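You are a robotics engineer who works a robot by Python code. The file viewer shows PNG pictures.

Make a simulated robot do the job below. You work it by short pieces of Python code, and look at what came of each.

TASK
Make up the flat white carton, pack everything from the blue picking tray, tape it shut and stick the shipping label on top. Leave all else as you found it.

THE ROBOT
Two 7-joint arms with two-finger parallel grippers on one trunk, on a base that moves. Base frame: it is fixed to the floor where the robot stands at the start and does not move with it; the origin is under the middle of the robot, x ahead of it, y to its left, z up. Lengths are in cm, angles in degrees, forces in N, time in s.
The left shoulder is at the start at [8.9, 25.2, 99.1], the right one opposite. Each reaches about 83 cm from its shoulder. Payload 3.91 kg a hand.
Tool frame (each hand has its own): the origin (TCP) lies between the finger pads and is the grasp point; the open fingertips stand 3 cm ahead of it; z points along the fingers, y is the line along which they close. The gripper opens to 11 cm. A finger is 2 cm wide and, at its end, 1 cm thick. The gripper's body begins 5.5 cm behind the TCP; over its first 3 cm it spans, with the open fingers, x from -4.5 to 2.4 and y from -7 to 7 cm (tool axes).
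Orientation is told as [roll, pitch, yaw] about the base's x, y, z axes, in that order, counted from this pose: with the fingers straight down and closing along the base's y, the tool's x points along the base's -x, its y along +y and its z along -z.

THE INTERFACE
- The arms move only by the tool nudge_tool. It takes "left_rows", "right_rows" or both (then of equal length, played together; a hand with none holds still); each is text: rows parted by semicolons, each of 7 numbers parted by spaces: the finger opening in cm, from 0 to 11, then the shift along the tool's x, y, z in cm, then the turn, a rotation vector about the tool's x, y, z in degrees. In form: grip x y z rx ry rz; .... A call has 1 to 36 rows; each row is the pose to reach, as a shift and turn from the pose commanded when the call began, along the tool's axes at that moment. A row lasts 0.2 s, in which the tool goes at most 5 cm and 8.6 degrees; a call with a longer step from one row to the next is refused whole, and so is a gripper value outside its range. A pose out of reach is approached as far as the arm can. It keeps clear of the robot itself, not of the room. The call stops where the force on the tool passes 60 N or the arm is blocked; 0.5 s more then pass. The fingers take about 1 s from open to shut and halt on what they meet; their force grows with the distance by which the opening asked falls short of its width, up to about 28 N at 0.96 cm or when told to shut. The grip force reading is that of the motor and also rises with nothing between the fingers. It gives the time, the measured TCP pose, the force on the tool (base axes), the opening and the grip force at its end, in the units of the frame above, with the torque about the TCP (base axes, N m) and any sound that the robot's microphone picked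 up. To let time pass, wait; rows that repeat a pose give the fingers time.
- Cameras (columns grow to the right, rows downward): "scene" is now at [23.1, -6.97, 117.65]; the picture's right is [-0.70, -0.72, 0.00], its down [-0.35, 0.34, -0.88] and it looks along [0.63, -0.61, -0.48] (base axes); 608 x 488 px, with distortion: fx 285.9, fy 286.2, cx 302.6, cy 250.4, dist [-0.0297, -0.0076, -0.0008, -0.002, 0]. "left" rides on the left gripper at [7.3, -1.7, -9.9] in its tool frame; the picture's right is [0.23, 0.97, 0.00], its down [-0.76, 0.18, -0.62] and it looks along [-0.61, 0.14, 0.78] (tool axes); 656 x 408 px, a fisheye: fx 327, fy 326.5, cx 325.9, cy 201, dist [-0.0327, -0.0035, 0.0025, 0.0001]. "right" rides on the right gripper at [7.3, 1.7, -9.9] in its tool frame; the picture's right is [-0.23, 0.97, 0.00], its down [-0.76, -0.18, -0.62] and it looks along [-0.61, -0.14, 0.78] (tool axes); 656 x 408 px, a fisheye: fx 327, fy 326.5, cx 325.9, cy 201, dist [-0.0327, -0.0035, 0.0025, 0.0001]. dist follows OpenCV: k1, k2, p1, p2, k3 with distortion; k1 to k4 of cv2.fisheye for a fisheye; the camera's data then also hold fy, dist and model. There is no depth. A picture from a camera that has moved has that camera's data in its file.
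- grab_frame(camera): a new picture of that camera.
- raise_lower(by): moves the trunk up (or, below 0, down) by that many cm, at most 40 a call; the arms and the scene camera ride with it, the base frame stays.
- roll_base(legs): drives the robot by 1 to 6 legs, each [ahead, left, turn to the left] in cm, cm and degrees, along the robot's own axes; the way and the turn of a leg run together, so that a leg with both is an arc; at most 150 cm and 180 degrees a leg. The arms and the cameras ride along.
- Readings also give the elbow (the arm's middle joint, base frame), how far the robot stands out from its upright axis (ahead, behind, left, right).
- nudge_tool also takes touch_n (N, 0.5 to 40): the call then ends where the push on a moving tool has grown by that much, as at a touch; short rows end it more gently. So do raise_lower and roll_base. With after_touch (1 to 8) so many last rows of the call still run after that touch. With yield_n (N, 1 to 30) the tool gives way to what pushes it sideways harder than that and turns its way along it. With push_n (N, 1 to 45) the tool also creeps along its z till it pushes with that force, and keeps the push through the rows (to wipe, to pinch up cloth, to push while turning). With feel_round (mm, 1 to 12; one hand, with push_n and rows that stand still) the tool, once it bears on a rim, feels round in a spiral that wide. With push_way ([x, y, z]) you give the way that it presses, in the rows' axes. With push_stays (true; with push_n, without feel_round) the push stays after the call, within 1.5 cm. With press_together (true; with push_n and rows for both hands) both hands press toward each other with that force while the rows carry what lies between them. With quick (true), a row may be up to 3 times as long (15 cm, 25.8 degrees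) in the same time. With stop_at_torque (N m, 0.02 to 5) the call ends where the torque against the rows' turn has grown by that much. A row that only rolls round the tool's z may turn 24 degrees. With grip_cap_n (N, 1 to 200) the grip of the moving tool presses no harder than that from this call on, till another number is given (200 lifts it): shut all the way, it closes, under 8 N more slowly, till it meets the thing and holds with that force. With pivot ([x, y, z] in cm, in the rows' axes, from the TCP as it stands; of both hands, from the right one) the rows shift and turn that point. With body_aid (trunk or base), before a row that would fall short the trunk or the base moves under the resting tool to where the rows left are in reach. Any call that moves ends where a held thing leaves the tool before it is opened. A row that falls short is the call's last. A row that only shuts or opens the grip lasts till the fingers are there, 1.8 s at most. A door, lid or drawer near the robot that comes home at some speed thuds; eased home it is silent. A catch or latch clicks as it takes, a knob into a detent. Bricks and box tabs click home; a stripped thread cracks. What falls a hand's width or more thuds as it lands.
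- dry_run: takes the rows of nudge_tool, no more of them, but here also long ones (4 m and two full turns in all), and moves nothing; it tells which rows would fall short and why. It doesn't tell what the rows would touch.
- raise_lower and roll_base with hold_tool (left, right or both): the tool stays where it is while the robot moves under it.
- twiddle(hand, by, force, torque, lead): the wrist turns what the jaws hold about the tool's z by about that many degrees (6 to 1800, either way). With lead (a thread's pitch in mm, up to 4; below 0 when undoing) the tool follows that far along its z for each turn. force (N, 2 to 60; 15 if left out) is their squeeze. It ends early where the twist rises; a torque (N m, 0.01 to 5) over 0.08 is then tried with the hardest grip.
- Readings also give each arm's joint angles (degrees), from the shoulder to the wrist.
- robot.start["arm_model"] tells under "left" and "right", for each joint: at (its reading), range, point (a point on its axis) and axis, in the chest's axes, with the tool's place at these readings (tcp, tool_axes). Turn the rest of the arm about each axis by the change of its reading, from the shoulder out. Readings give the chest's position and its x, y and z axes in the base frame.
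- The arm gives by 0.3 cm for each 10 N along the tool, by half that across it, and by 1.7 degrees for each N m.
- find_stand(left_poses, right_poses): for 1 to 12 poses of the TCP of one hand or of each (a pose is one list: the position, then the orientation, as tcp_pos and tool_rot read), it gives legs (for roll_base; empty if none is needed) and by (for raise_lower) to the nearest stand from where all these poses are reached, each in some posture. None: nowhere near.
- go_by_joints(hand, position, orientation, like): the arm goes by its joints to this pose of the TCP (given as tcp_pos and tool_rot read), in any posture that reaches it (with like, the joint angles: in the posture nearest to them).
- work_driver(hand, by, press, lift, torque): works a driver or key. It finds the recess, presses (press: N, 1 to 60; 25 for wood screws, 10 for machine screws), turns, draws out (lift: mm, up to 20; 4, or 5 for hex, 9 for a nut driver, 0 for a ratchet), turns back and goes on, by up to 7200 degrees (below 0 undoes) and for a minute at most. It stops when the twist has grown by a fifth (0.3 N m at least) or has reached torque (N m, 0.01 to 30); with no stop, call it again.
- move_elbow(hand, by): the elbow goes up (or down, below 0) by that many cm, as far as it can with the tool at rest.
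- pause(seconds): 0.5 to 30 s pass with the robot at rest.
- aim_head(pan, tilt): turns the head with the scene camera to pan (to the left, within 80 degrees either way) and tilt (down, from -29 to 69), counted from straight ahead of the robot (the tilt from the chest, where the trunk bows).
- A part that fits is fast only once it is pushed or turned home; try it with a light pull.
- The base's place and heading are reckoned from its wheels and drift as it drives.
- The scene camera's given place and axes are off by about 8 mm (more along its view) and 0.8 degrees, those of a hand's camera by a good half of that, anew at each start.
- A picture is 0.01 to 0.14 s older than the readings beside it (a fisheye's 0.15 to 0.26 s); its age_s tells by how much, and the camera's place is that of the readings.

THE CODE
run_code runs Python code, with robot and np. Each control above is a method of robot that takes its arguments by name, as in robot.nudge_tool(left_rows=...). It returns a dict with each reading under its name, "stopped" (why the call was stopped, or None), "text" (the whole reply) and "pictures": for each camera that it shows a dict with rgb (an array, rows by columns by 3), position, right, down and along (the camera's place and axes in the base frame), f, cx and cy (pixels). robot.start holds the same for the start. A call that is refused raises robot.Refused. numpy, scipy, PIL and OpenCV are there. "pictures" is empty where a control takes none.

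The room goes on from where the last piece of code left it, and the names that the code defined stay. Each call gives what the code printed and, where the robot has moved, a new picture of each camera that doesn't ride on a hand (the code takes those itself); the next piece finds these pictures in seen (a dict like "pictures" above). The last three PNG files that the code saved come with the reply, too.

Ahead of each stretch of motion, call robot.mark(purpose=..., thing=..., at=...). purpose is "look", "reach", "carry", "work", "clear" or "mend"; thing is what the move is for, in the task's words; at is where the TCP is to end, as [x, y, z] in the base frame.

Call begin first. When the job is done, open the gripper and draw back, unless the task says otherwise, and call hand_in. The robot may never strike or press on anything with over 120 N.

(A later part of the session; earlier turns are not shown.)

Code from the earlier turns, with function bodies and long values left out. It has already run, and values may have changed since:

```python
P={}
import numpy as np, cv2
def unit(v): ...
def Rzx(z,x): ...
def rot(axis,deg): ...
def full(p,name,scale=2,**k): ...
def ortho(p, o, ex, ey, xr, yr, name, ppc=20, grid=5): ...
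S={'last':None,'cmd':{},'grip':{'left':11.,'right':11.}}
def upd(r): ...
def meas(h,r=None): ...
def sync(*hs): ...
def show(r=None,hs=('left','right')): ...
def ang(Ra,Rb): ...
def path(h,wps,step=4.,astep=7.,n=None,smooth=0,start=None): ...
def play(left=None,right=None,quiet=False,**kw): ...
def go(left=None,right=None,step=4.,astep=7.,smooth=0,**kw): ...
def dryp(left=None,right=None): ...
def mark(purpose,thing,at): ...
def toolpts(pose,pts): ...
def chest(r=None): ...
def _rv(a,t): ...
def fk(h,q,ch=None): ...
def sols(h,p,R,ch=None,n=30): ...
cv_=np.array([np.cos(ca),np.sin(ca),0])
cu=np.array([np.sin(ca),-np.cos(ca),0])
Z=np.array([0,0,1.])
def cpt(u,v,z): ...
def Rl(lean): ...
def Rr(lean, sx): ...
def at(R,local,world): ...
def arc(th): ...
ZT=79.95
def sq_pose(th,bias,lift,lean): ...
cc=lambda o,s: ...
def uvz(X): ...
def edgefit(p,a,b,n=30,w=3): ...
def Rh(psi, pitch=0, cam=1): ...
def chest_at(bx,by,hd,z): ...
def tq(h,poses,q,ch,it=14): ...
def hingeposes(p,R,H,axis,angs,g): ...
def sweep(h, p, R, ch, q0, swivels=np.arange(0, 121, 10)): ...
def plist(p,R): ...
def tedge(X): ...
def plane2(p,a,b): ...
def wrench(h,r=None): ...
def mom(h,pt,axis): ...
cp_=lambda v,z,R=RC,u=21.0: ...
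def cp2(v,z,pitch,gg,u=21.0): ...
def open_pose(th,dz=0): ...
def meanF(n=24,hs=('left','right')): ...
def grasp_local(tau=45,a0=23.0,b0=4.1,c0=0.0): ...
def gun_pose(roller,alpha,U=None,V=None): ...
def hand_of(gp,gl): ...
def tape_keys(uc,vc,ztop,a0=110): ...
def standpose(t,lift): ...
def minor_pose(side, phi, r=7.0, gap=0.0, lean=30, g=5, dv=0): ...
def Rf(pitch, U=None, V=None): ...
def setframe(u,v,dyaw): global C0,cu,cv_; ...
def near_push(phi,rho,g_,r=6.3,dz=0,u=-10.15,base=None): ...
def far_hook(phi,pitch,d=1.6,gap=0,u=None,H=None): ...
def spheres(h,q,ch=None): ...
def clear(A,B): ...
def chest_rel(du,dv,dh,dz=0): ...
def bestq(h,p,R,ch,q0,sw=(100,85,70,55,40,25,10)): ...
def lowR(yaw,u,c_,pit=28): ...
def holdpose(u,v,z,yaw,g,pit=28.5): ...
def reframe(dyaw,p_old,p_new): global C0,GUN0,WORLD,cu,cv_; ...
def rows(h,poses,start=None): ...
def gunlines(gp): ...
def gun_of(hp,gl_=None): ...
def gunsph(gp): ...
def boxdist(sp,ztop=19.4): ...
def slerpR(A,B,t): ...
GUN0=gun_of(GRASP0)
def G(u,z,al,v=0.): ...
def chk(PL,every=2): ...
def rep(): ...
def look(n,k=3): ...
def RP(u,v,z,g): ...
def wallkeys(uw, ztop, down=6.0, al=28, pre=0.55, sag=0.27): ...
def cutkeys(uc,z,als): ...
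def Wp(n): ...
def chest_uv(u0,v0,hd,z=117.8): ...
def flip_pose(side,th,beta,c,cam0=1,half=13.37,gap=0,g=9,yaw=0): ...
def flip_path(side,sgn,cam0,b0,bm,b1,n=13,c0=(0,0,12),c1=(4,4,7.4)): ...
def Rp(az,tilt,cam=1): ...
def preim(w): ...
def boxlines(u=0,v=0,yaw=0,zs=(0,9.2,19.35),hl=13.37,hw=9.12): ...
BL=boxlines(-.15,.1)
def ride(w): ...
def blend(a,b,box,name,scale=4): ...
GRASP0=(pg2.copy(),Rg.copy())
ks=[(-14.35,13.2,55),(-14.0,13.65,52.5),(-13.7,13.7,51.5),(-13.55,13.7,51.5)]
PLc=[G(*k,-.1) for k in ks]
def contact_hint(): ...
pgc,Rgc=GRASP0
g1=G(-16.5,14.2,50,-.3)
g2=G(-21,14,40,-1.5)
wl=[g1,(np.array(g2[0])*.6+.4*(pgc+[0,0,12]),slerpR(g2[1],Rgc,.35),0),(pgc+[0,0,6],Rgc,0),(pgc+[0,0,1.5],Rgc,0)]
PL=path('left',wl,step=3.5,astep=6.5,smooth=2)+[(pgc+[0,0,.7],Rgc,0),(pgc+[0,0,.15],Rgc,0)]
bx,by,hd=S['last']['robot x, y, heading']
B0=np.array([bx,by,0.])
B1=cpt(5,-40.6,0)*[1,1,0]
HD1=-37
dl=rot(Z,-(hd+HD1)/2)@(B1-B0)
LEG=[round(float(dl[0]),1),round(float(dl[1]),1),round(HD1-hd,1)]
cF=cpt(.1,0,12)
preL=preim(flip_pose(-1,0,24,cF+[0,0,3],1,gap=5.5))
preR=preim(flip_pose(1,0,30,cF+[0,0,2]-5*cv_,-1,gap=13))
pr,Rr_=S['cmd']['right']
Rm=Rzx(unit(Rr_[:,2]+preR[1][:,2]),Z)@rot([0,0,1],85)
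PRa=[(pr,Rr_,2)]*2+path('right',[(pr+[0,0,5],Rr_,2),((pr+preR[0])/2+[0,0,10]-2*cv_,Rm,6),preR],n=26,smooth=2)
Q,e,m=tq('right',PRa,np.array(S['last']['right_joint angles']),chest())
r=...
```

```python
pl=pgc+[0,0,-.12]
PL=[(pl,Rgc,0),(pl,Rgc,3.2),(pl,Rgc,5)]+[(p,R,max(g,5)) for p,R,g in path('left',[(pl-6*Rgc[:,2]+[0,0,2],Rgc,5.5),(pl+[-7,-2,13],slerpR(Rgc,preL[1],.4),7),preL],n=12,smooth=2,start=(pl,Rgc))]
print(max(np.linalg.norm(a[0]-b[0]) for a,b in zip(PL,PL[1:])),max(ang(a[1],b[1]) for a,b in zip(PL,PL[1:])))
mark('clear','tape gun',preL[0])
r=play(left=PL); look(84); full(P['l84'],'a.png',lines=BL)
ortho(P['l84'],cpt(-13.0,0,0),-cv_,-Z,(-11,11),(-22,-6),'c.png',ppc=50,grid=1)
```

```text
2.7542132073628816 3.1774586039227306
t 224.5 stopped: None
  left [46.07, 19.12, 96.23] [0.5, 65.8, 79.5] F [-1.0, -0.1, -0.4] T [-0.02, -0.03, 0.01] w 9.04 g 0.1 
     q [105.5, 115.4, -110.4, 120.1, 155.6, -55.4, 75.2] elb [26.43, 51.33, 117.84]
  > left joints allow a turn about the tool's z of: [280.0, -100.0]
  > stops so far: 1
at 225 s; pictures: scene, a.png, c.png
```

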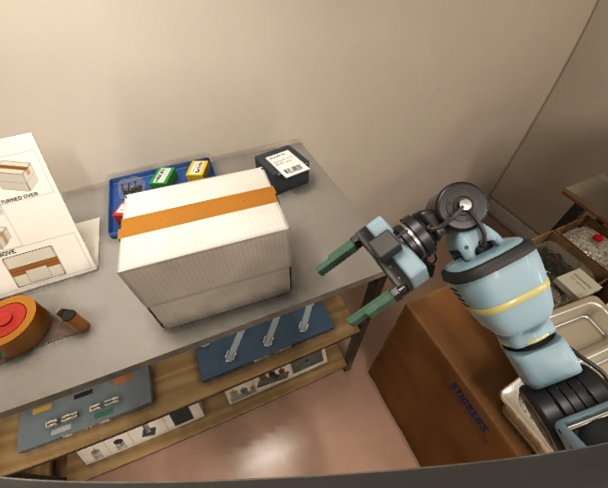

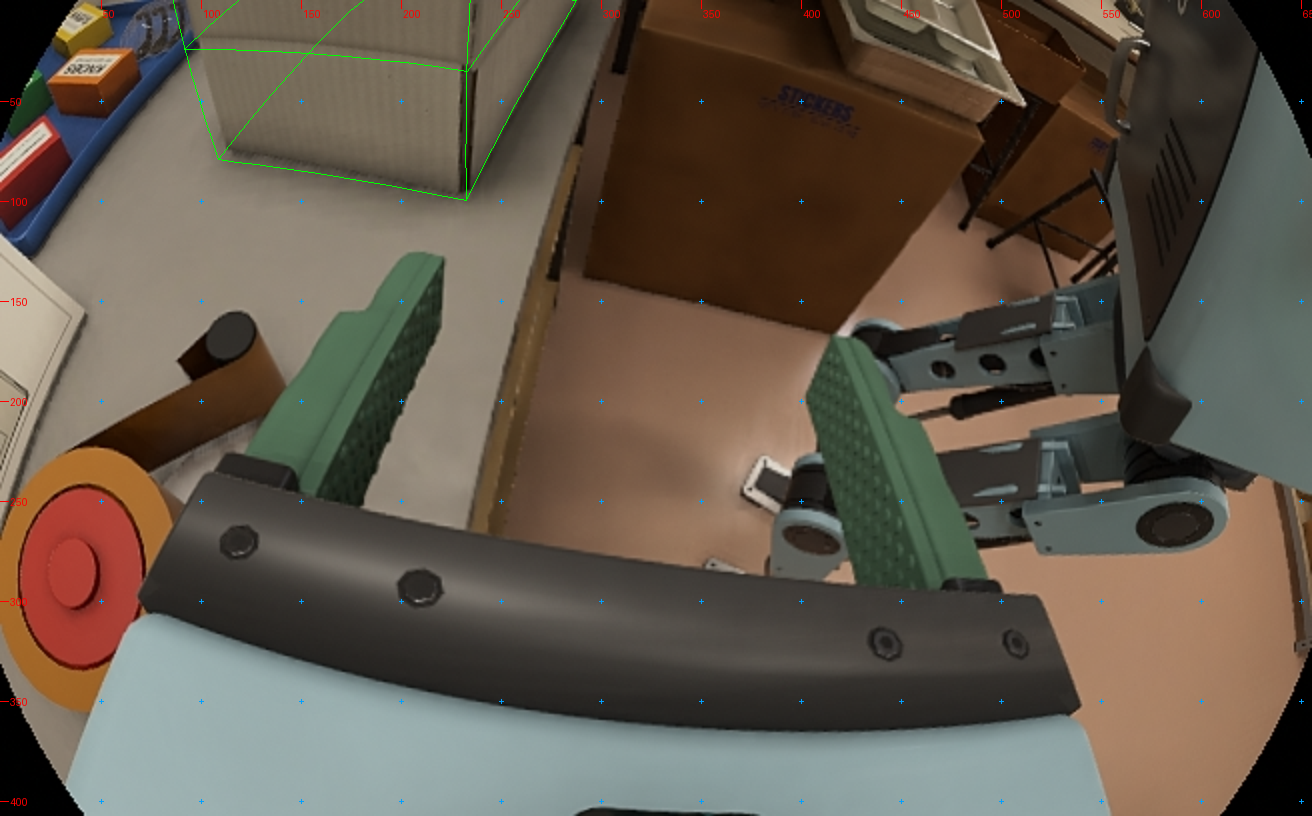

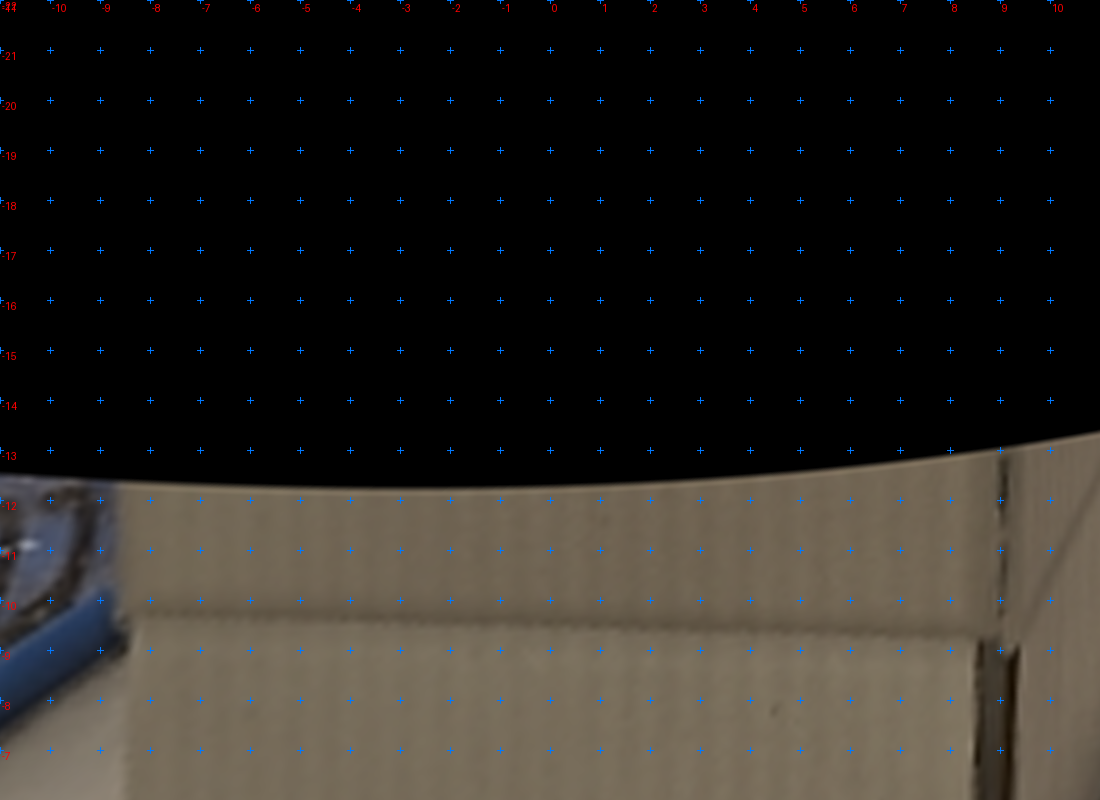

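```python
wL=flip_pose(-1,0,22,cF+[0,0,3.5],1,gap=5.5)
mark('reach','carton',wL[0])
r=go(left=[wL]); look(85); full(P['l85'],'a.png',lines=BL)
ortho(P['l85'],cpt(-13.0,0,0),-cv_,-Z,(-11,11),(-22,-6),'c.png',ppc=50,grid=1)
```

```text
t 226.2 stopped: None
  left [61.99, 3.37, 96.5] [0.1, 67.9, 75.0] F [-0.6, -0.6, -0.2] T [0.03, -0.01, 0.01] w 9.04 g 0.0 
     q [104.0, 76.5, -101.9, 90.6, 165.1, -53.0, 79.8] elb [44.81, 39.71, 114.5]
  > left joints allow a turn about the tool's z of: [260.0, -90.0]
  > stops so far: 1
at 226 s; pictures: scene, a.png, c.png
```

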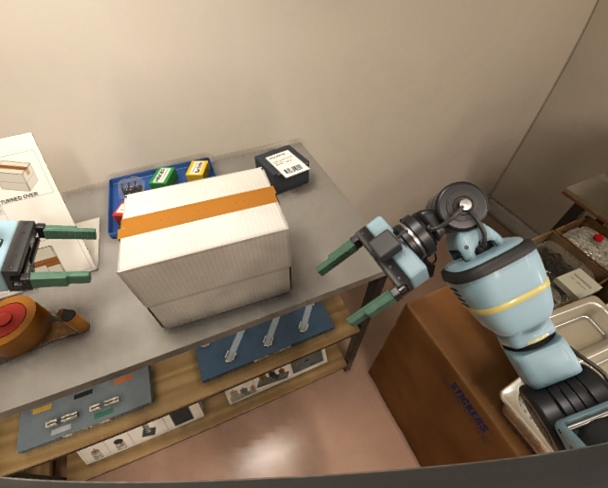

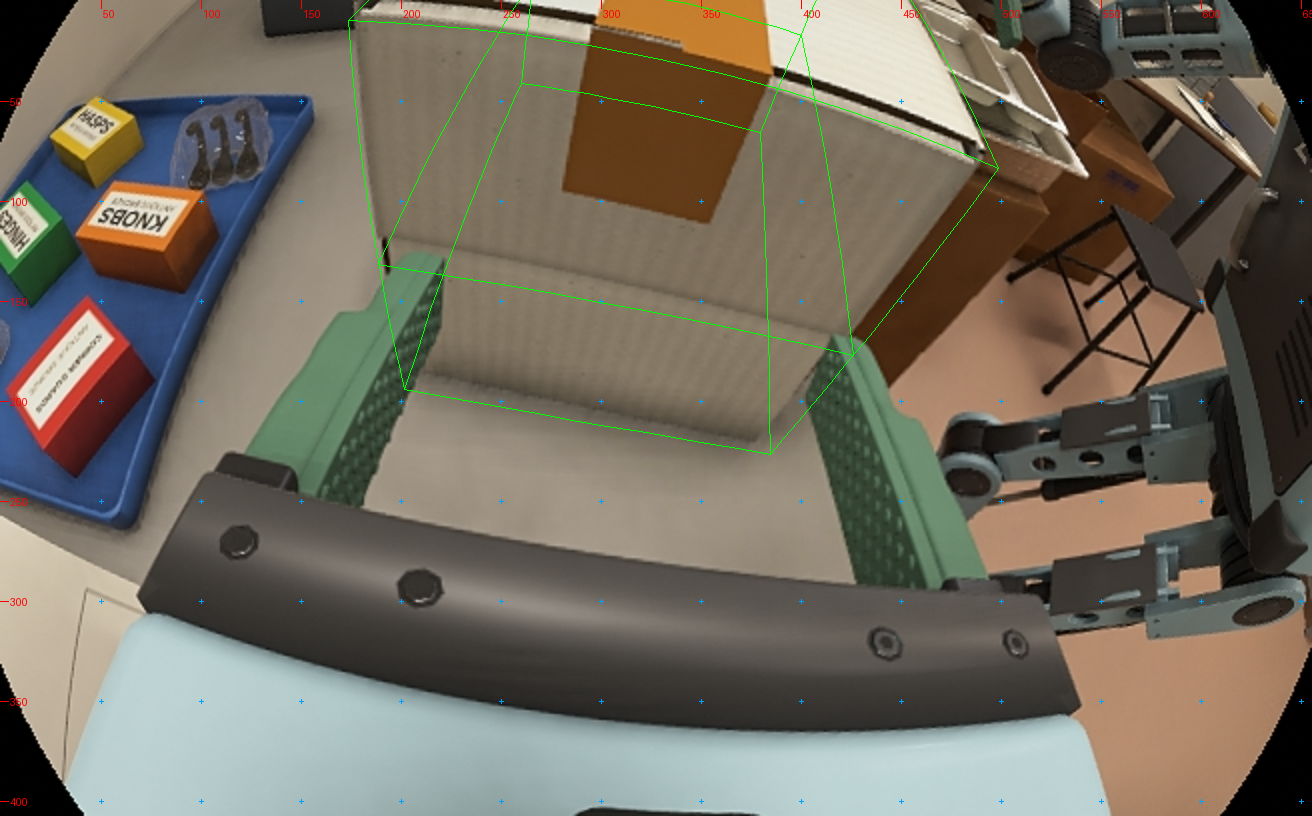

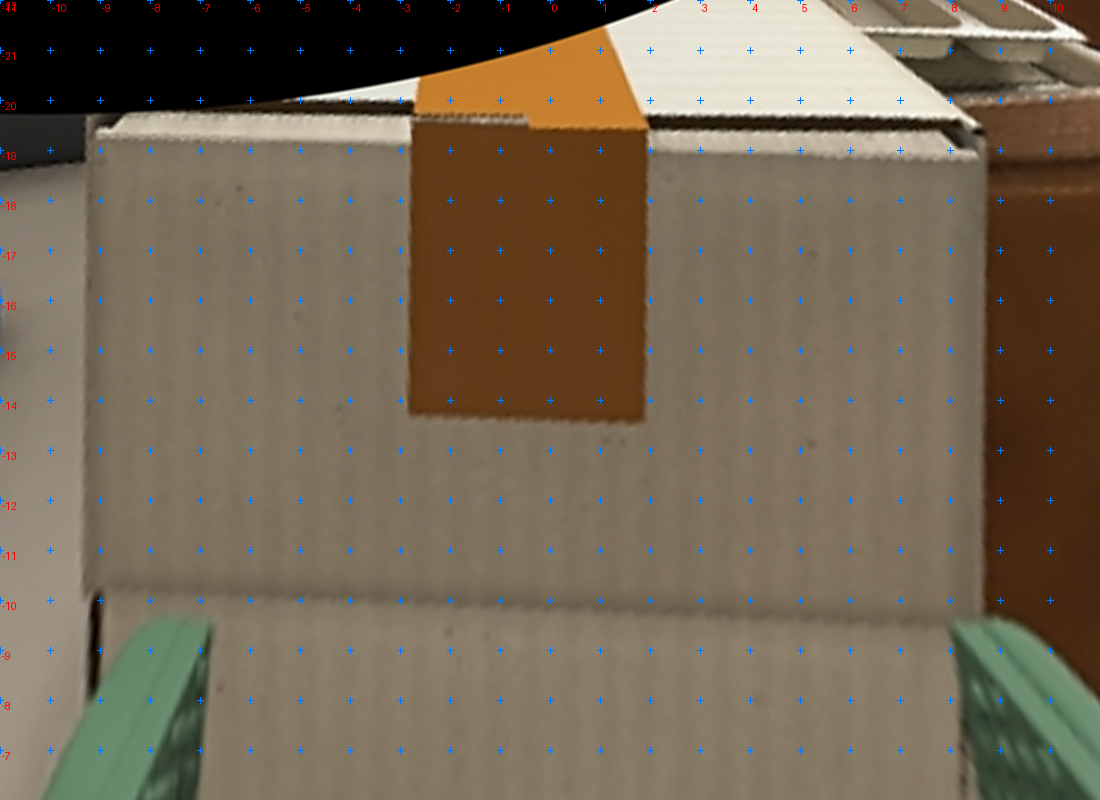

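```python
preLeft=meas('left')
mark('reach','carton',flip_pose(1,0,30,cF+[0,0,2]-5*cv_,-1,gap=13)[0])
r=upd(robot.roll_base(legs=[LEG],hold_tool='left')); sync(); show(); print(r['robot x, y, heading'],B1,r['chest position'],r['stands out'])
for h_ in ('left','right'): print(uvz(toolpts(meas(h_),[[0,0,3]])[0]))
look(86); BL=boxlines(.15,.1,hl=13.15)
full(P['l86'],'a.png',lines=BL); full(P['r86'],'b.png',lines=BL); full(P['s86'],'c.png',lines=BL)
```

```text
t 230.9 stopped: None
  left [62.11, 3.4, 96.6] [0.0, 67.7, 74.8] F [-0.1, 0.0, -0.4] T [-0.03, 0.0, 0.0] w 9.04 g 0.1 
     q [97.3, 113.8, -105.8, 119.1, 162.5, -55.0, 68.6] elb [45.77, 36.47, 119.27]
  right [43.99, -45.23, 95.64] [-0.1, -60.1, 75.1] F [0.2, 0.2, 0.0] T [0.02, 0.02, -0.02] w 8.96 g 0.1 
     q [53.9, 23.4, -23.3, 102.4, -83.7, 97.8, 119.9] elb [12.55, -56.06, 91.76]
  > stops so far: 1
[15.97, -12.16, -36.7] [ 15.77 -11.88   0.  ] [18.59, -14.25, 117.95] [54.7, 28.0, 64.3, 44.7]
[-19.01   0.18  15.51]
[27.28 -4.69 14.19]
at 231 s; pictures: scene, a.png, b.png, c.png
```

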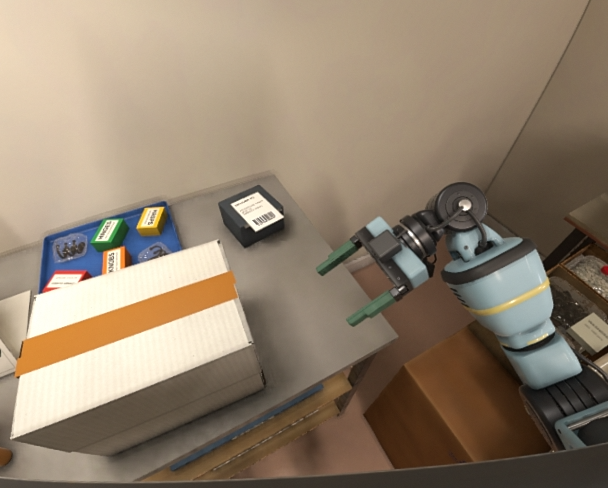

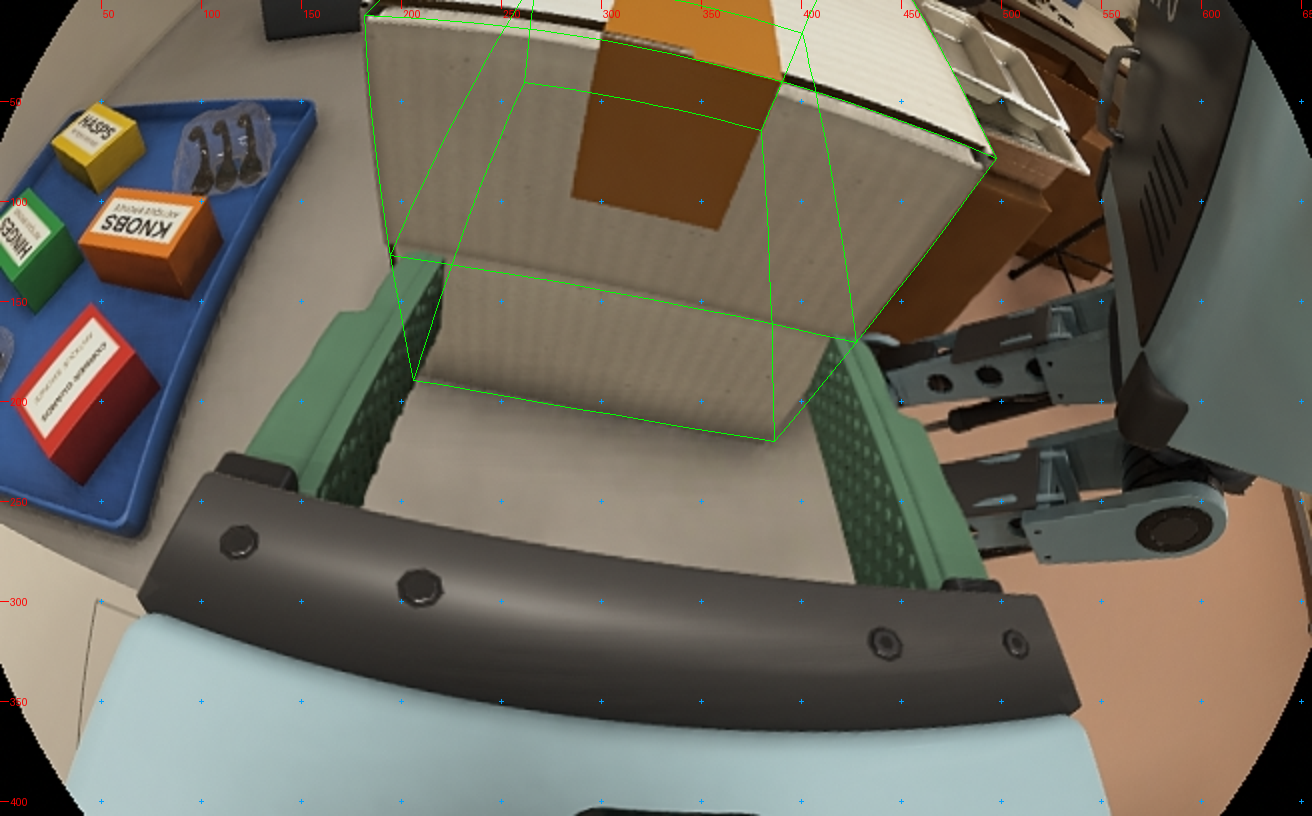

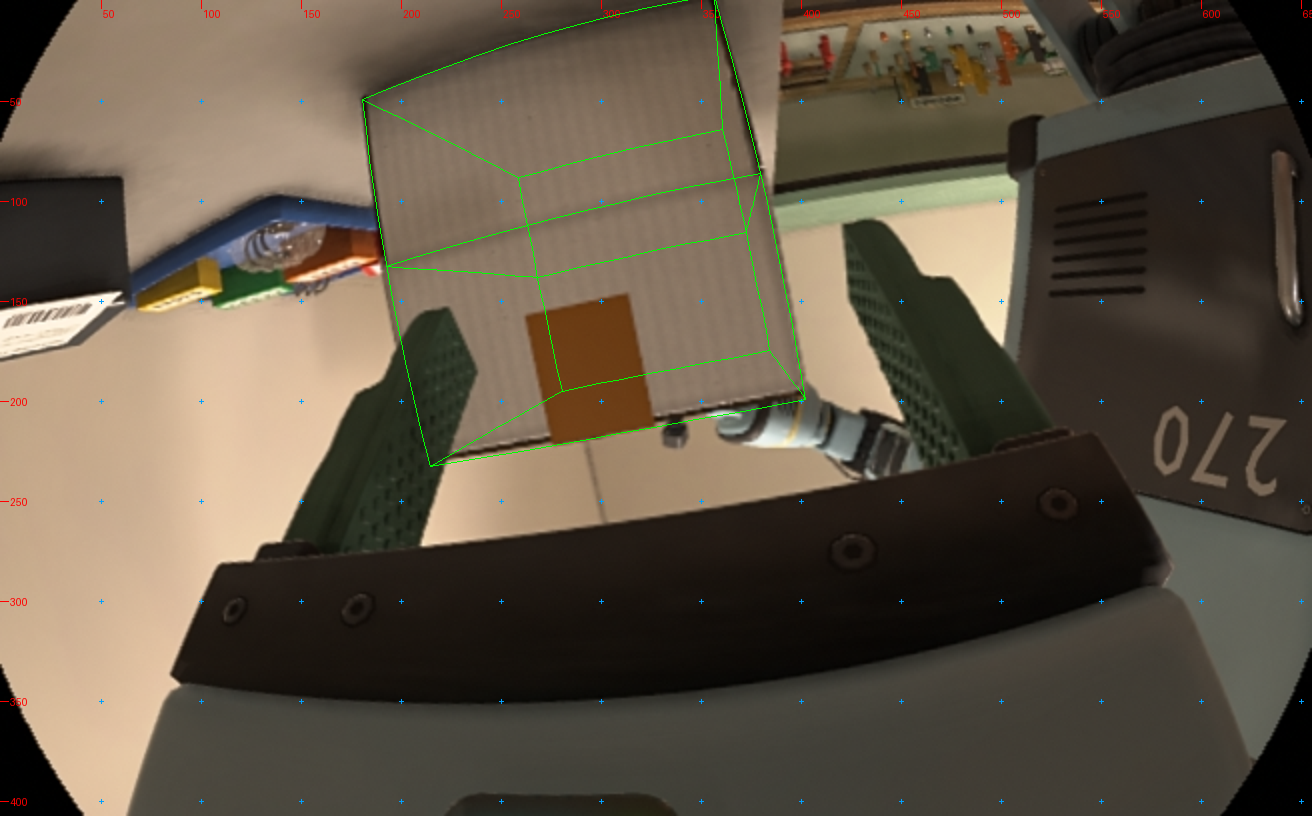

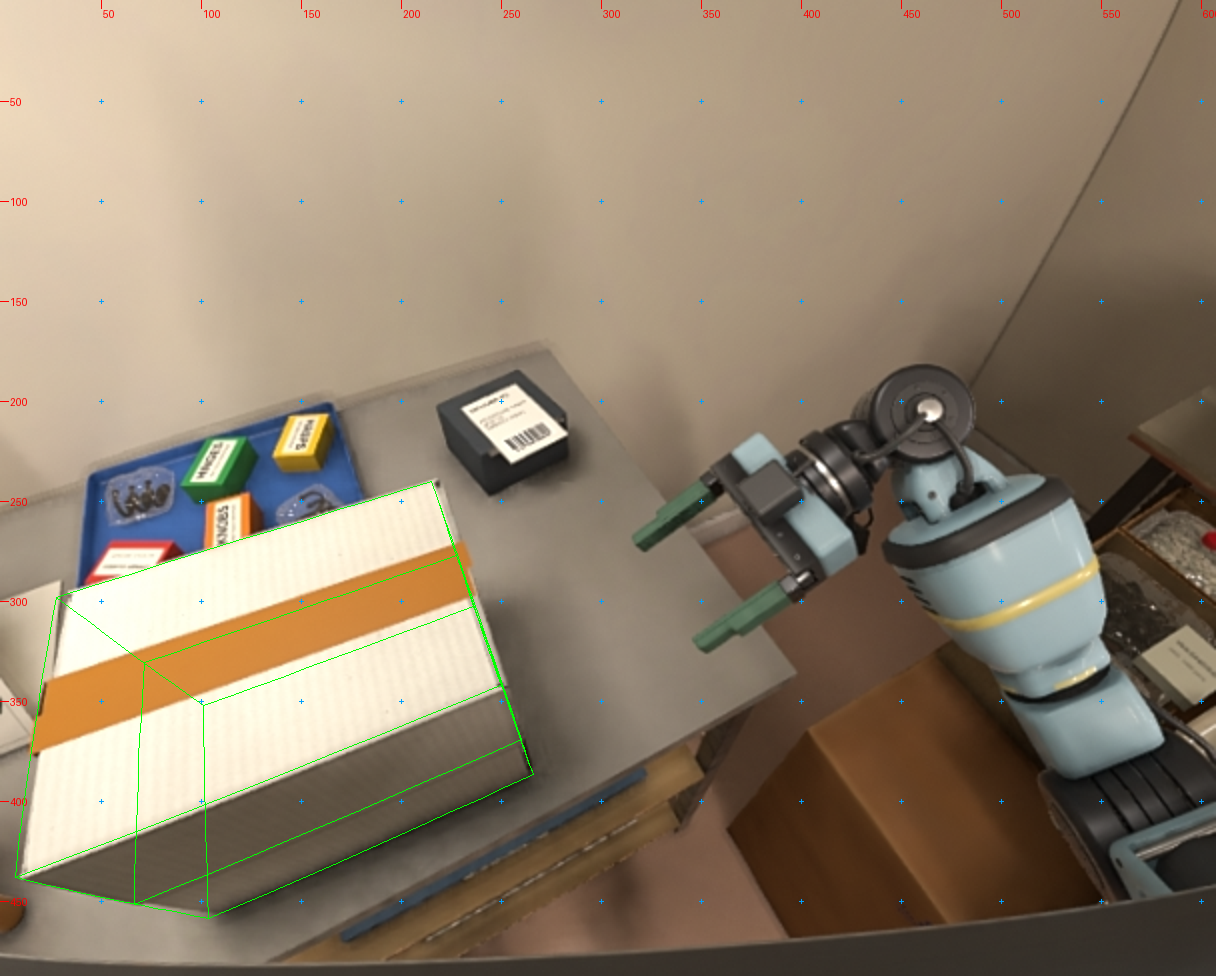

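```python
cF=cpt(.15,.1,12); HL=13.15
def flipL(side,b0,bm,b1,cam0,c1=(4.5,4.5),n=29,half=HL):
    out=[flip_pose(side,0,b0,cF+[0,0,dz],cam0,half=half) for dz in (.8,2.2)]
    for i in range(1,n+1):
        s=i/n; t=s-.03*np.sin(2*np.pi*s); th=180*t
        b=np.interp(t,[0,.45,1],[b0,bm,-b1]); z=np.interp(th,[0,25,45,90,130,160,180],[14.5,17.3,17.6,16.3,14.3,12,9.0])
        out.append(flip_pose(side,th,b,cpt(.15+(c1[0]-.15)*t,.1+(c1[1]-.1)*t,z),cam0,half=half))
    return out
FL=flipL(-1,22,6,35,1); FR=flipL(1,30,12,24,-1)
for F_ in (FL,FR): print(len(F_),max(ang(a[1],b[1]) for a,b in zip(F_,F_[1:])),max(np.linalg.norm(a[0]-b[0]) for a,b in zip(F_,F_[1:])))
aL=flip_pose(-1,0,22,cF,1,half=HL,gap=.3); aR=flip_pose(1,0,30,cF,-1,half=HL,gap=.3)
dryp(left=[aL]+FL,right=[aR]+FR)
qL=np.array(S['last']['left_joint angles']); qR=np.array(S['last']['right_joint angles'])
for h_,ps,q in (('left',[aL]+FL,qL),('right',[aR]+FR,qR)):
    Q,e,m=tq(h_,ps,q,chest()); print(h_,e,m.round(0)); print(Q[::5].round(0))
for s,q,c in sweep('left',aL[0],aL[1],chest(),qL,np.arange(90,19,-10)):
    Q,e,m=tq('left',FL,q,chest()); print(s,q.round(0),fk('left',q)[2][3].round(0),'err %.1f'%e,m.min().round(0),Q[-1].round(0))
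```

```text
31 7.981179446060449 1.4000000000000057
31 7.846391613356533 1.4000000000000057
32 of 32 rows: left hand would fall short: row 16, 17, 18, 19, 20, 21, 22, 23, 24, 25, 26, 27 (row 16: joint 3, 5 at its end (1 is at the shoulder); short by 0.4 cm and 4.0 degrees; another posture of the arm reaches the last pose; with body_aid the robot looks for a place from which the rows are in reach)
left 10.629178193737893 [12. 17.  1. 15.  1. 55. 85.]
[[ 105.  107. -118.  123.  161.  -44.   67.]
 [ 125.  117. -126.  128.  150.  -45.   69.]
 [ 142.  126. -138.  128.  147.  -47.   43.]
 [ 156.  130. -146.  121.  148.  -55.    5.]
 [ 136.   95. -146.  109.  163.  -59.  -63.]
 [ 103.   92. -112.  112.  163.  -53.  -80.]
 [  90.   94.  -98.  120.  146.  -36.  -87.]]
right 8.224872722667638e-14 [95. 36. 84. 38. 72. 32. 45.]
[[ 60.  13. -41.  96. -92.  83. 124.]
 [ 68.  23. -51. 103. -84.  65. 116.]
 [ 63.  26. -50. 106. -78.  53.  82.]
 [ 56.  21. -44.  97. -65.  57.  31.]
 [ 62.  15. -45.  79. -56.  74. -17.]
 [ 72.  16. -55.  71. -55.  79. -51.]
 [ 75.  20. -62.  76. -61.  70. -74.]]
90 [ 143.  120. -141.  123.  135.  -55.   91.] [ 43.  36. 108.] err 10.6 1.0 [ 88.  94. -97. 122. 141. -32. -87.]
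80 [ 152.  127. -143.  123.  127.  -62.   98.] [ 41.  35. 104.] err 10.6 1.0 [ 88.  94. -97. 122. 141. -32. -87.]
70 [ 160.  134. -144.  123.  121.  -69.  104.] [ 40.  33. 100.] err 10.6 1.0 [ 88.  94. -97. 122. 141. -32. -87.]
60 [ 167.  141. -143.  123.  115.  -77.  108.] [39. 30. 96.] err 10.6 1.0 [ 88.  94. -97. 122. 141. -32. -87.]
50 [ 174.  147. -141.  123.  111.  -86.  112.] [38. 27. 93.] err 10.6 1.0 [ 88.  94. -97. 122. 141. -32. -87.]
40 [ 180.  154. -139.  123.  106.  -94.  115.] [37. 24. 90.] err 10.6 1.0 [ 88.  94. -97. 122. 141. -32. -87.]
30 [ 186.  160. -136.  123.  102. -103.  117.] [37. 20. 87.] err 10.6 1.0 [ 88.  94. -97. 122. 141. -32. -87.]
20 [ 192.  166. -133.  123.   99. -112.  119.] [38. 15. 86.] err 10.6 1.0 [ 88.  94. -97. 122. 141. -32. -87.]
at 231 s; pictures: scene
```

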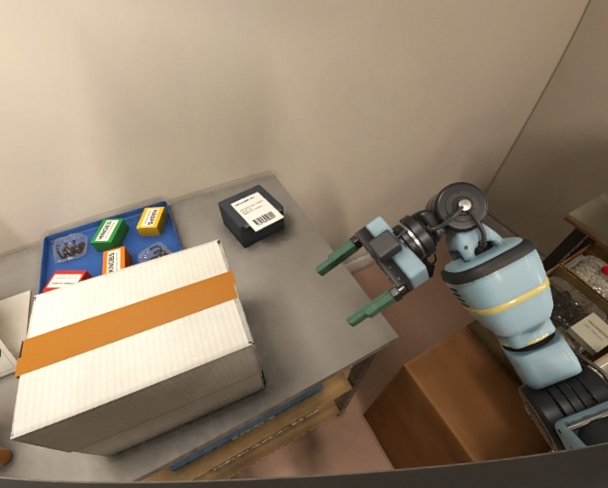

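```python
def flipL(side,bk,cam0,c1=(6,4.5),n=30,half=HL,g=9):
    out=[flip_pose(side,0,bk[1][0],cF+[0,0,dz],cam0,half=half,g=g) for dz in (.8,2.2)]
    for i in range(1,n+1):
        s=i/n; t=s-.02*np.sin(2*np.pi*s); th=180*t
        b=np.interp(th,*bk); z=np.interp(th,[0,25,45,90,130,160,180],[14.5,17.3,17.6,16.3,14.3,12,9.0])
        out.append(flip_pose(side,th,b,cpt(.15+(c1[0]-.15)*min(1,t*1.8),.1+(c1[1]-.1)*t**2,z),cam0,half=half,g=g))
    return out
# card: plane through its foot line, leaning back
cardA=np.array([75,4.9,ZT]); cardB=np.array([84,46.3,ZT]); ce=unit(cardB-cardA); cn=np.cross(ce,Z); cup=unit(Z*np.cos(np.radians(15))+cn*np.sin(np.radians(15)))
print(uvz(cardA),uvz(cardB))
def carddist(sp):
    best=(99,)
    for n,p,r in sp:
        d=p-cardA; a=np.clip(d@ce,0,42.4); b=np.clip(d@cup,0,29); best=min(best,(round(np.linalg.norm(d-a*ce-b*cup)-r,1),n))
    return best
FR=flipL(1,([0,80,180],[30,8,-24]),-1)
for bk in (([0,50,100,180],[22,0,-15,-35]),([0,50,100,180],[22,0,-24,-35]),([0,40,110,180],[22,0,-32,-35])):
    FL=flipL(-1,bk,1)
    Q,e,m=tq('left',[aL]+FL,qL,chest()); print('err %.1f'%e,m.round(0),'card',min(carddist(spheres('left',q)) for q in Q),'gun',min(clear(spheres('left',q),gunsph(GUN0)) for q in Q),'step',max(ang(a[1],b[1]) for a,b in zip(FL,FL[1:])))
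    dryp(left=[aL]+FL,right=[aR]+FR)
print(Q[::4].round(0))
```

```text
[-26.59  12.24   0.  ] [-68.9   10.18   0.  ]
err 15.6 [18. 23.  1. 17.  1. 52. 87.] card (np.float64(2.9), 'fore0') gun (np.float64(4.2), 'wrist', 'roll') step 7.04528578069208
33 of 33 rows: left hand would fall short: row 12, 13, 14, 15, 16, 17, 18, 19, 20, 21, 22, 23, 24, 25, 26, 27 (row 12: joint 3, 5 at its end (1 is at the shoulder); short by 0.5 cm and 6.0 degrees; another posture of the arm reaches the last pose; with body_aid the robot looks for a place from which the rows are in reach)
err 16.7 [18. 23.  1. 17.  1. 47. 85.] card (np.float64(0.9), 'fore0') gun (np.float64(3.8), 'body', 'roller') step 7.484835047882446
33 of 33 rows: left hand would fall short: row 12, 13, 14, 15, 16, 17, 18, 19, 20, 21, 22, 23, 24, 25, 26, 27 (row 12: joint 3, 5 at its end (1 is at the shoulder); short by 0.5 cm and 6.0 degrees; another posture of the arm reaches the last pose; with body_aid the robot looks for a place from which the rows are in reach)
err 17.6 [18. 24.  1. 18.  1. 42. 84.] card (np.float64(-0.6), 'fore0') gun (np.float64(2.7), 'body', 'roller') step 7.419457891219262
33 of 33 rows: left hand would fall short: row 11, 12, 13, 14, 15, 16, 17, 18, 19, 20, 21, 22, 23, 24, 25, 26, 27, 28 (row 11: joint 3, 5 at its end (1 is at the shoulder); short by 0.6 cm and 7.0 degrees; another posture of the arm reaches the last pose; with body_aid the robot looks for a place from which the rows are in reach)
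[[ 105.  107. -118.  123.  161.  -44.   67.]
 [ 125.  115. -129.  126.  155.  -46.   67.]
 [ 148.  123. -146.  123.  153.  -54.   48.]
 [ 152.  111. -146.  116.  163.  -60.    6.]
 [  86.   86. -101.  105.  163.  -71.  -33.]
 [  51.   81.  -53.  104.  160.  -73.  -37.]
 [  38.   85.  -38.  111.  150.  -62.  -50.]
 [  31.   91.  -34.  118.  146.  -46.  -68.]
 [  37.   94.  -48.  123.  144.  -28.  -88.]]
at 231 s; pictures: scene
```

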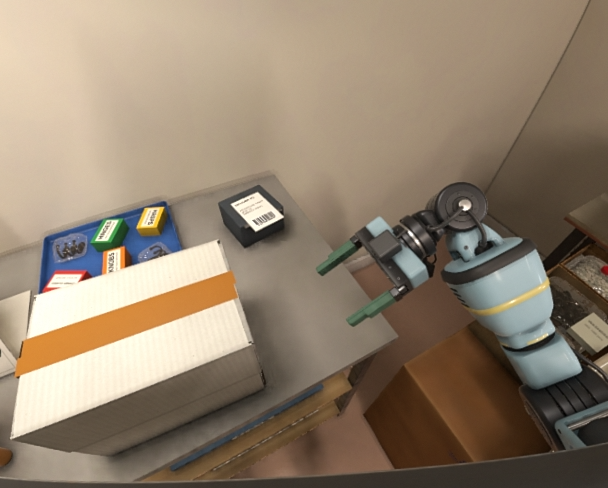

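```python
def pivot_pose(th,beta,c,half=HL,gap=0):
    t=np.radians(beta); z=np.cos(t)*cu-np.sin(t)*Z; R=rot(z,th)@Rzx(z,Z)
    tip=c-(half+gap+(1+.25*abs(np.sin(np.radians(2*th))))*np.sin(t))*cu
    return (tip-3*z,R,0)
def flip2(c1=(5,4.5),n=27,half=HL):
    L=[pivot_pose(0,27,cF+[0,0,dz],half) for dz in (.8,2.2)]; R=[flip_pose(1,0,30,cF+[0,0,dz],-1,half=half) for dz in (.8,2.2)]
    for i in range(1,n+1):
        s=i/n; t=s-.02*np.sin(2*np.pi*s); th=180*t; z=np.interp(th,[0,25,45,90,130,160,180],[14.5,17.3,17.6,16.3,14.3,12,9.0])
        c=cpt(.15+(c1[0]-.15)*t,.1+(c1[1]-.1)*t,z)
        L.append(pivot_pose(th,27+8*t,c,half)); R.append(flip_pose(1,th,np.interp(th,[0,90,180],[30,8,-24]),c,-1,half=half))
    return L,R
FL,FR=flip2(); aL=pivot_pose(0,27,cF,gap=.3)
Q,e,m=tq('left',[aL]+FL,qL,chest()); print('err %.1f'%e,m.round(0),'card',min(carddist(spheres('left',q)) for q in Q),'gun',min(clear(spheres('left',q),gunsph(GUN0)) for q in Q),'low',min(p[2]-r-ZT for q in Q for n,p,r in spheres('left',q)))
print([max(ang(a[1],b[1]) for a,b in zip(F_,F_[1:])) for F_ in (FL,FR)]); print(Q[::4].round(0))
dryp(left=[aL]+FL,right=[aR]+FR)
```

```text
err 0.0 [53. 35. 35. 14. 10. 67. 87.] card (np.float64(7.5), 'body') gun (np.float64(4.8), 'cam', 'roller') low 7.5763382090455735
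[np.float64(7.509931324192733), np.float64(7.938114734431758)]
[[ 100.  108. -111.  125.  154.  -41.   75.]
 [ 112.  112. -112.  129.  145.  -46.   79.]
 [ 116.  112. -111.  130.  140.  -48.   62.]
 [ 116.  109. -111.  129.  139.  -46.   37.]
 [ 113.  106. -110.  129.  138.  -43.    8.]
 [ 109.  103. -108.  128.  138.  -40.  -22.]
 [ 103.   99. -105.  126.  138.  -36.  -51.]
 [  94.   95. -102.  124.  139.  -32.  -78.]]
30 of 30 rows: every row is in reach
at 231 s; pictures: scene
```

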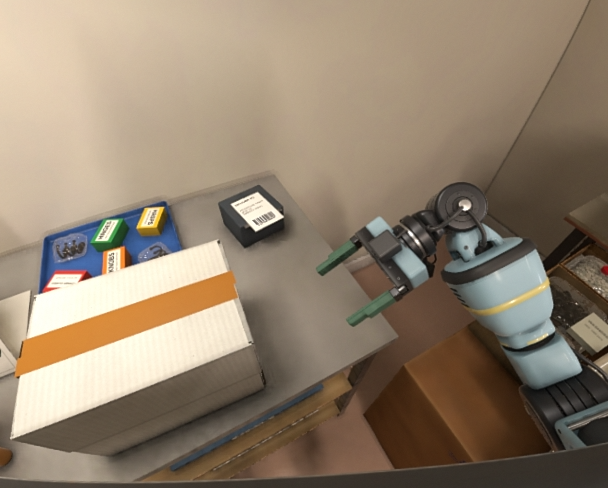

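```python
aR=flip_pose(1,0,30,cF,-1,half=HL,gap=.4); aL=pivot_pose(0,27,cF,gap=.4)
mark('reach','carton',aR[0])
r=go(left=[pivot_pose(0,27,cF,gap=2),aL],right=[flip_pose(1,0,30,cF,-1,half=HL,gap=2.5),aR],step=2.6,smooth=1)
def rep2():
    for h_ in ('left','right'):
        F,T=wrench(h_); print(h_,'tip',uvz(toolpts(meas(h_),[[0,0,3]])[0]),'F',np.array([F@cu,F@cv_,F[2]]),'T',np.array([T@cu,T@cv_,T[2]]))
rep2()
r=play(left=[aL]*3,right=[aR]*3,push_n=10,press_together=True); rep2(); print(r['text'][-400:])
look(87); full(P['l87'],'a.png'); full(P['r87'],'b.png')
```

```text
t 232.5 stopped: None
  left [60.89, -1.64, 93.31] [-0.2, 63.0, 74.8] F [0.4, -0.6, -0.7] T [0.03, 0.0, 0.02] w 0.0 g 21.3 
     q [98.2, 107.4, -109.6, 124.7, 155.4, -41.2, 73.9] elb [49.04, 35.16, 118.05]
  right [52.09, -33.72, 93.28] [0.0, -60.1, 75.0] F [0.5, 0.7, 0.9] T [0.04, -0.04, -0.02] w 8.96 g 0.1 
     q [56.9, 8.5, -35.4, 95.8, -96.8, 88.7, 123.2] elb [19.32, -50.2, 90.78]
  > left joints allow a turn about the tool's z of: [280.0, -100.0]
  > right joints allow a turn about the tool's z of: [50.0, -290.0]
  > stops so far: 1
left tip [-13.93   0.32  12.  ] F [ 0.48  0.54 -0.7 ] T [-0.01  0.03  0.02]
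right tip [14.06  0.14 11.83] F [-0.81  0.3   0.9 ] T [ 0.03  0.05 -0.02]
t 233.2 stopped: None
  left [60.84, -1.8, 93.32] [-0.3, 62.9, 74.9] F [1.4, 9.4, 1.2] T [0.04, 0.0, 0.0] w 0.0 g 21.2 
     q [98.0, 107.3, -109.4, 125.0, 155.2, -40.7, 74.3] elb [48.79, 34.89, 118.31]
  right [52.31, -33.69, 93.17] [-0.1, -59.7, 74.3] F [-1.6, -9.9, -0.2] T [-0.07, -0.02, -0.28] w 9.02 g 0.9 
     q [56.7, 8.5, -35.5, 96.2, -97.5, 88.1, 123.9] elb [19.37, -50.32, 90.76]
  > left_mean force: [1.13, 7.29, 1.02]
  > right_mean force: [-0.56, -6.73, -0.28]
  > left joints allow a turn about the tool's z of: [280.0, -100.0]
  > right joints allow a turn about the tool's z of: [50.0, -290.0]
  > stops so far: 1
left tip [-13.77   0.32  12.  ] F [-7.33 -0.8   1.02] T [-0.01  0.04  0.  ]
right tip [13.98  0.39 11.71] F [ 6.64  1.21 -0.28] T [ 0.04 -0.06 -0.28]
bout the tool's z of: [280.0, -100.0]
right joints allow a turn about the tool's z of: [50.0, -290.0]
trunk travel left (down, up): [-43.2, 8.2]
robot x, y, heading: [15.97, -12.16, -36.7]
stands out: [54.2, 28.0, 64.3, 35.3]
chest position: [18.58, -14.24, 117.97]
chest axes: [[0.7358, -0.5509, -0.3938], [0.5993, 0.8005, 0.0], [0.3153, -0.236, 0.9192]]
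head pan, tilt: [-3.0, 50.1]
stops so far: 1
at 233 s; pictures: scene, a.png, b.png
```

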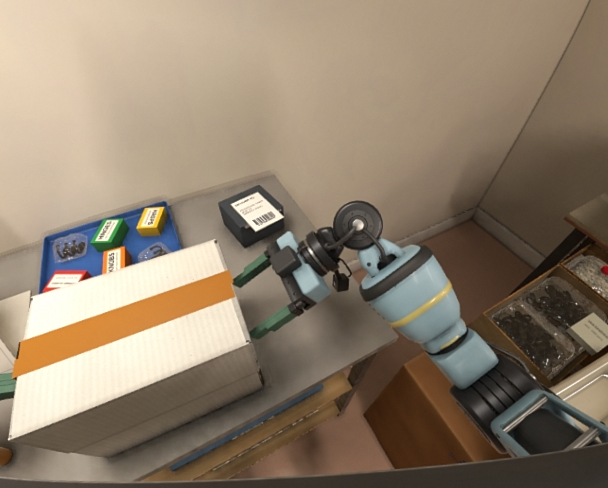

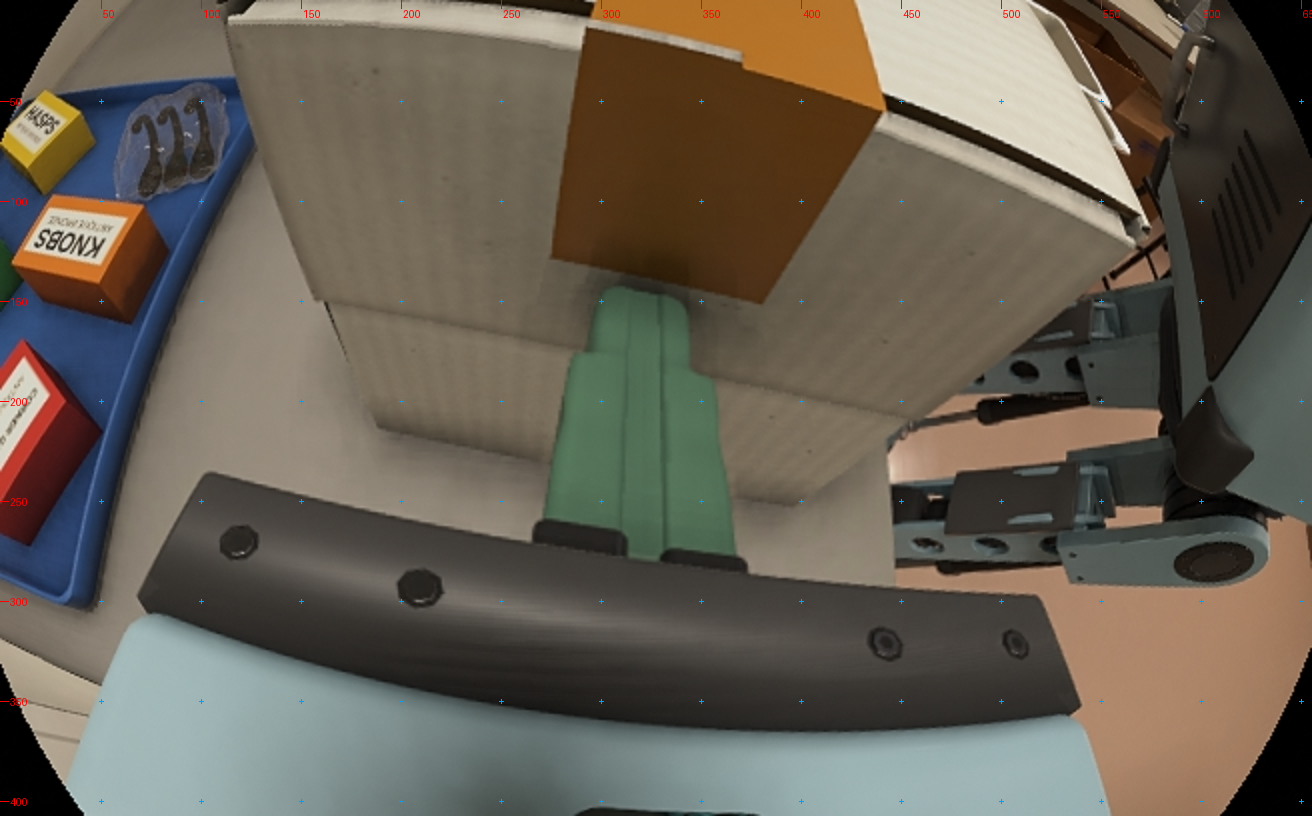

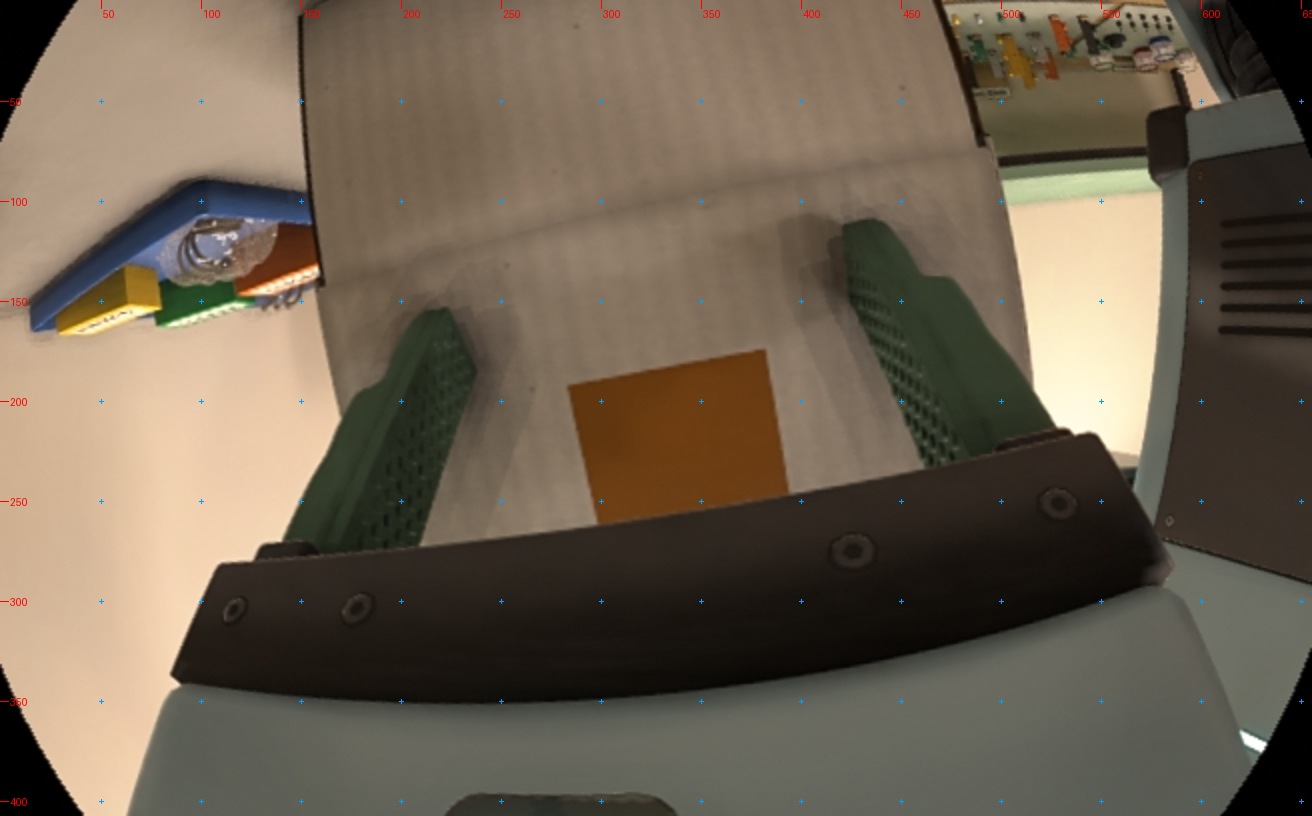

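```python
FL,FR=flip2()
def yawfix(w,th):
    up=rot(cu,th)@Z; tip=w[0]+3*w[1][:,2]; Q_=rot(up,-.5); return (tip+Q_@(w[0]-tip),Q_@w[1],w[2])
ths=[0,0]+[180*(i/27-.02*np.sin(2*np.pi*i/27)) for i in range(1,28)]
FR=[yawfix(w,t) for w,t in zip(FR,ths)]
S['cmd']['left']=pivot_pose(0,27,cF)[:2]; S['cmd']['right']=flip_pose(1,0,30,cF,-1,half=HL)[:2]
r=dryp(left=FL,right=FR)
if 'every row' in r['text']:
    mark('carry','carton',FR[-1][0])
    r=play(left=FL,right=FR,push_n=11,press_together=True); rep2()
    look(88); full(P['l88'],'a.png'); full(P['r88'],'b.png'); full(P['s88'],'c.png')
```

```text
29 of 29 rows: every row is in reach
t 239.4 stopped: None
  left [63.8, -7.83, 90.68] [0.0, -55.0, -104.6] F [2.8, 10.4, -0.3] T [0.09, -0.02, 0.03] w 0.0 g 21.6 
     q [114.7, 94.8, -122.1, 122.5, 136.1, -32.3, -82.5] elb [54.95, 31.8, 115.45]
  right [55.16, -39.59, 90.08] [-0.7, 65.7, -105.2] F [-2.5, -10.6, 0.0] T [-0.06, -0.03, 0.09] w 8.95 g 0.9 
     q [60.4, 7.7, -31.5, 76.7, -90.3, 90.1, -72.7] elb [20.95, -51.17, 92.51]
  > left joints allow a turn about the tool's z of: [90.0, -250.0]
  > right joints allow a turn about the tool's z of: [240.0, -100.0]
  > stops so far: 1
left tip [-8.93  4.75  9.01] F [-10.77   0.    -0.3 ] T [-0.    0.09  0.03]
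right tip [18.8   4.61  8.9 ] F [10.89  0.34  0.  ] T [ 0.04 -0.05  0.09]
at 239 s; pictures: scene, a.png, b.png, c.png
```

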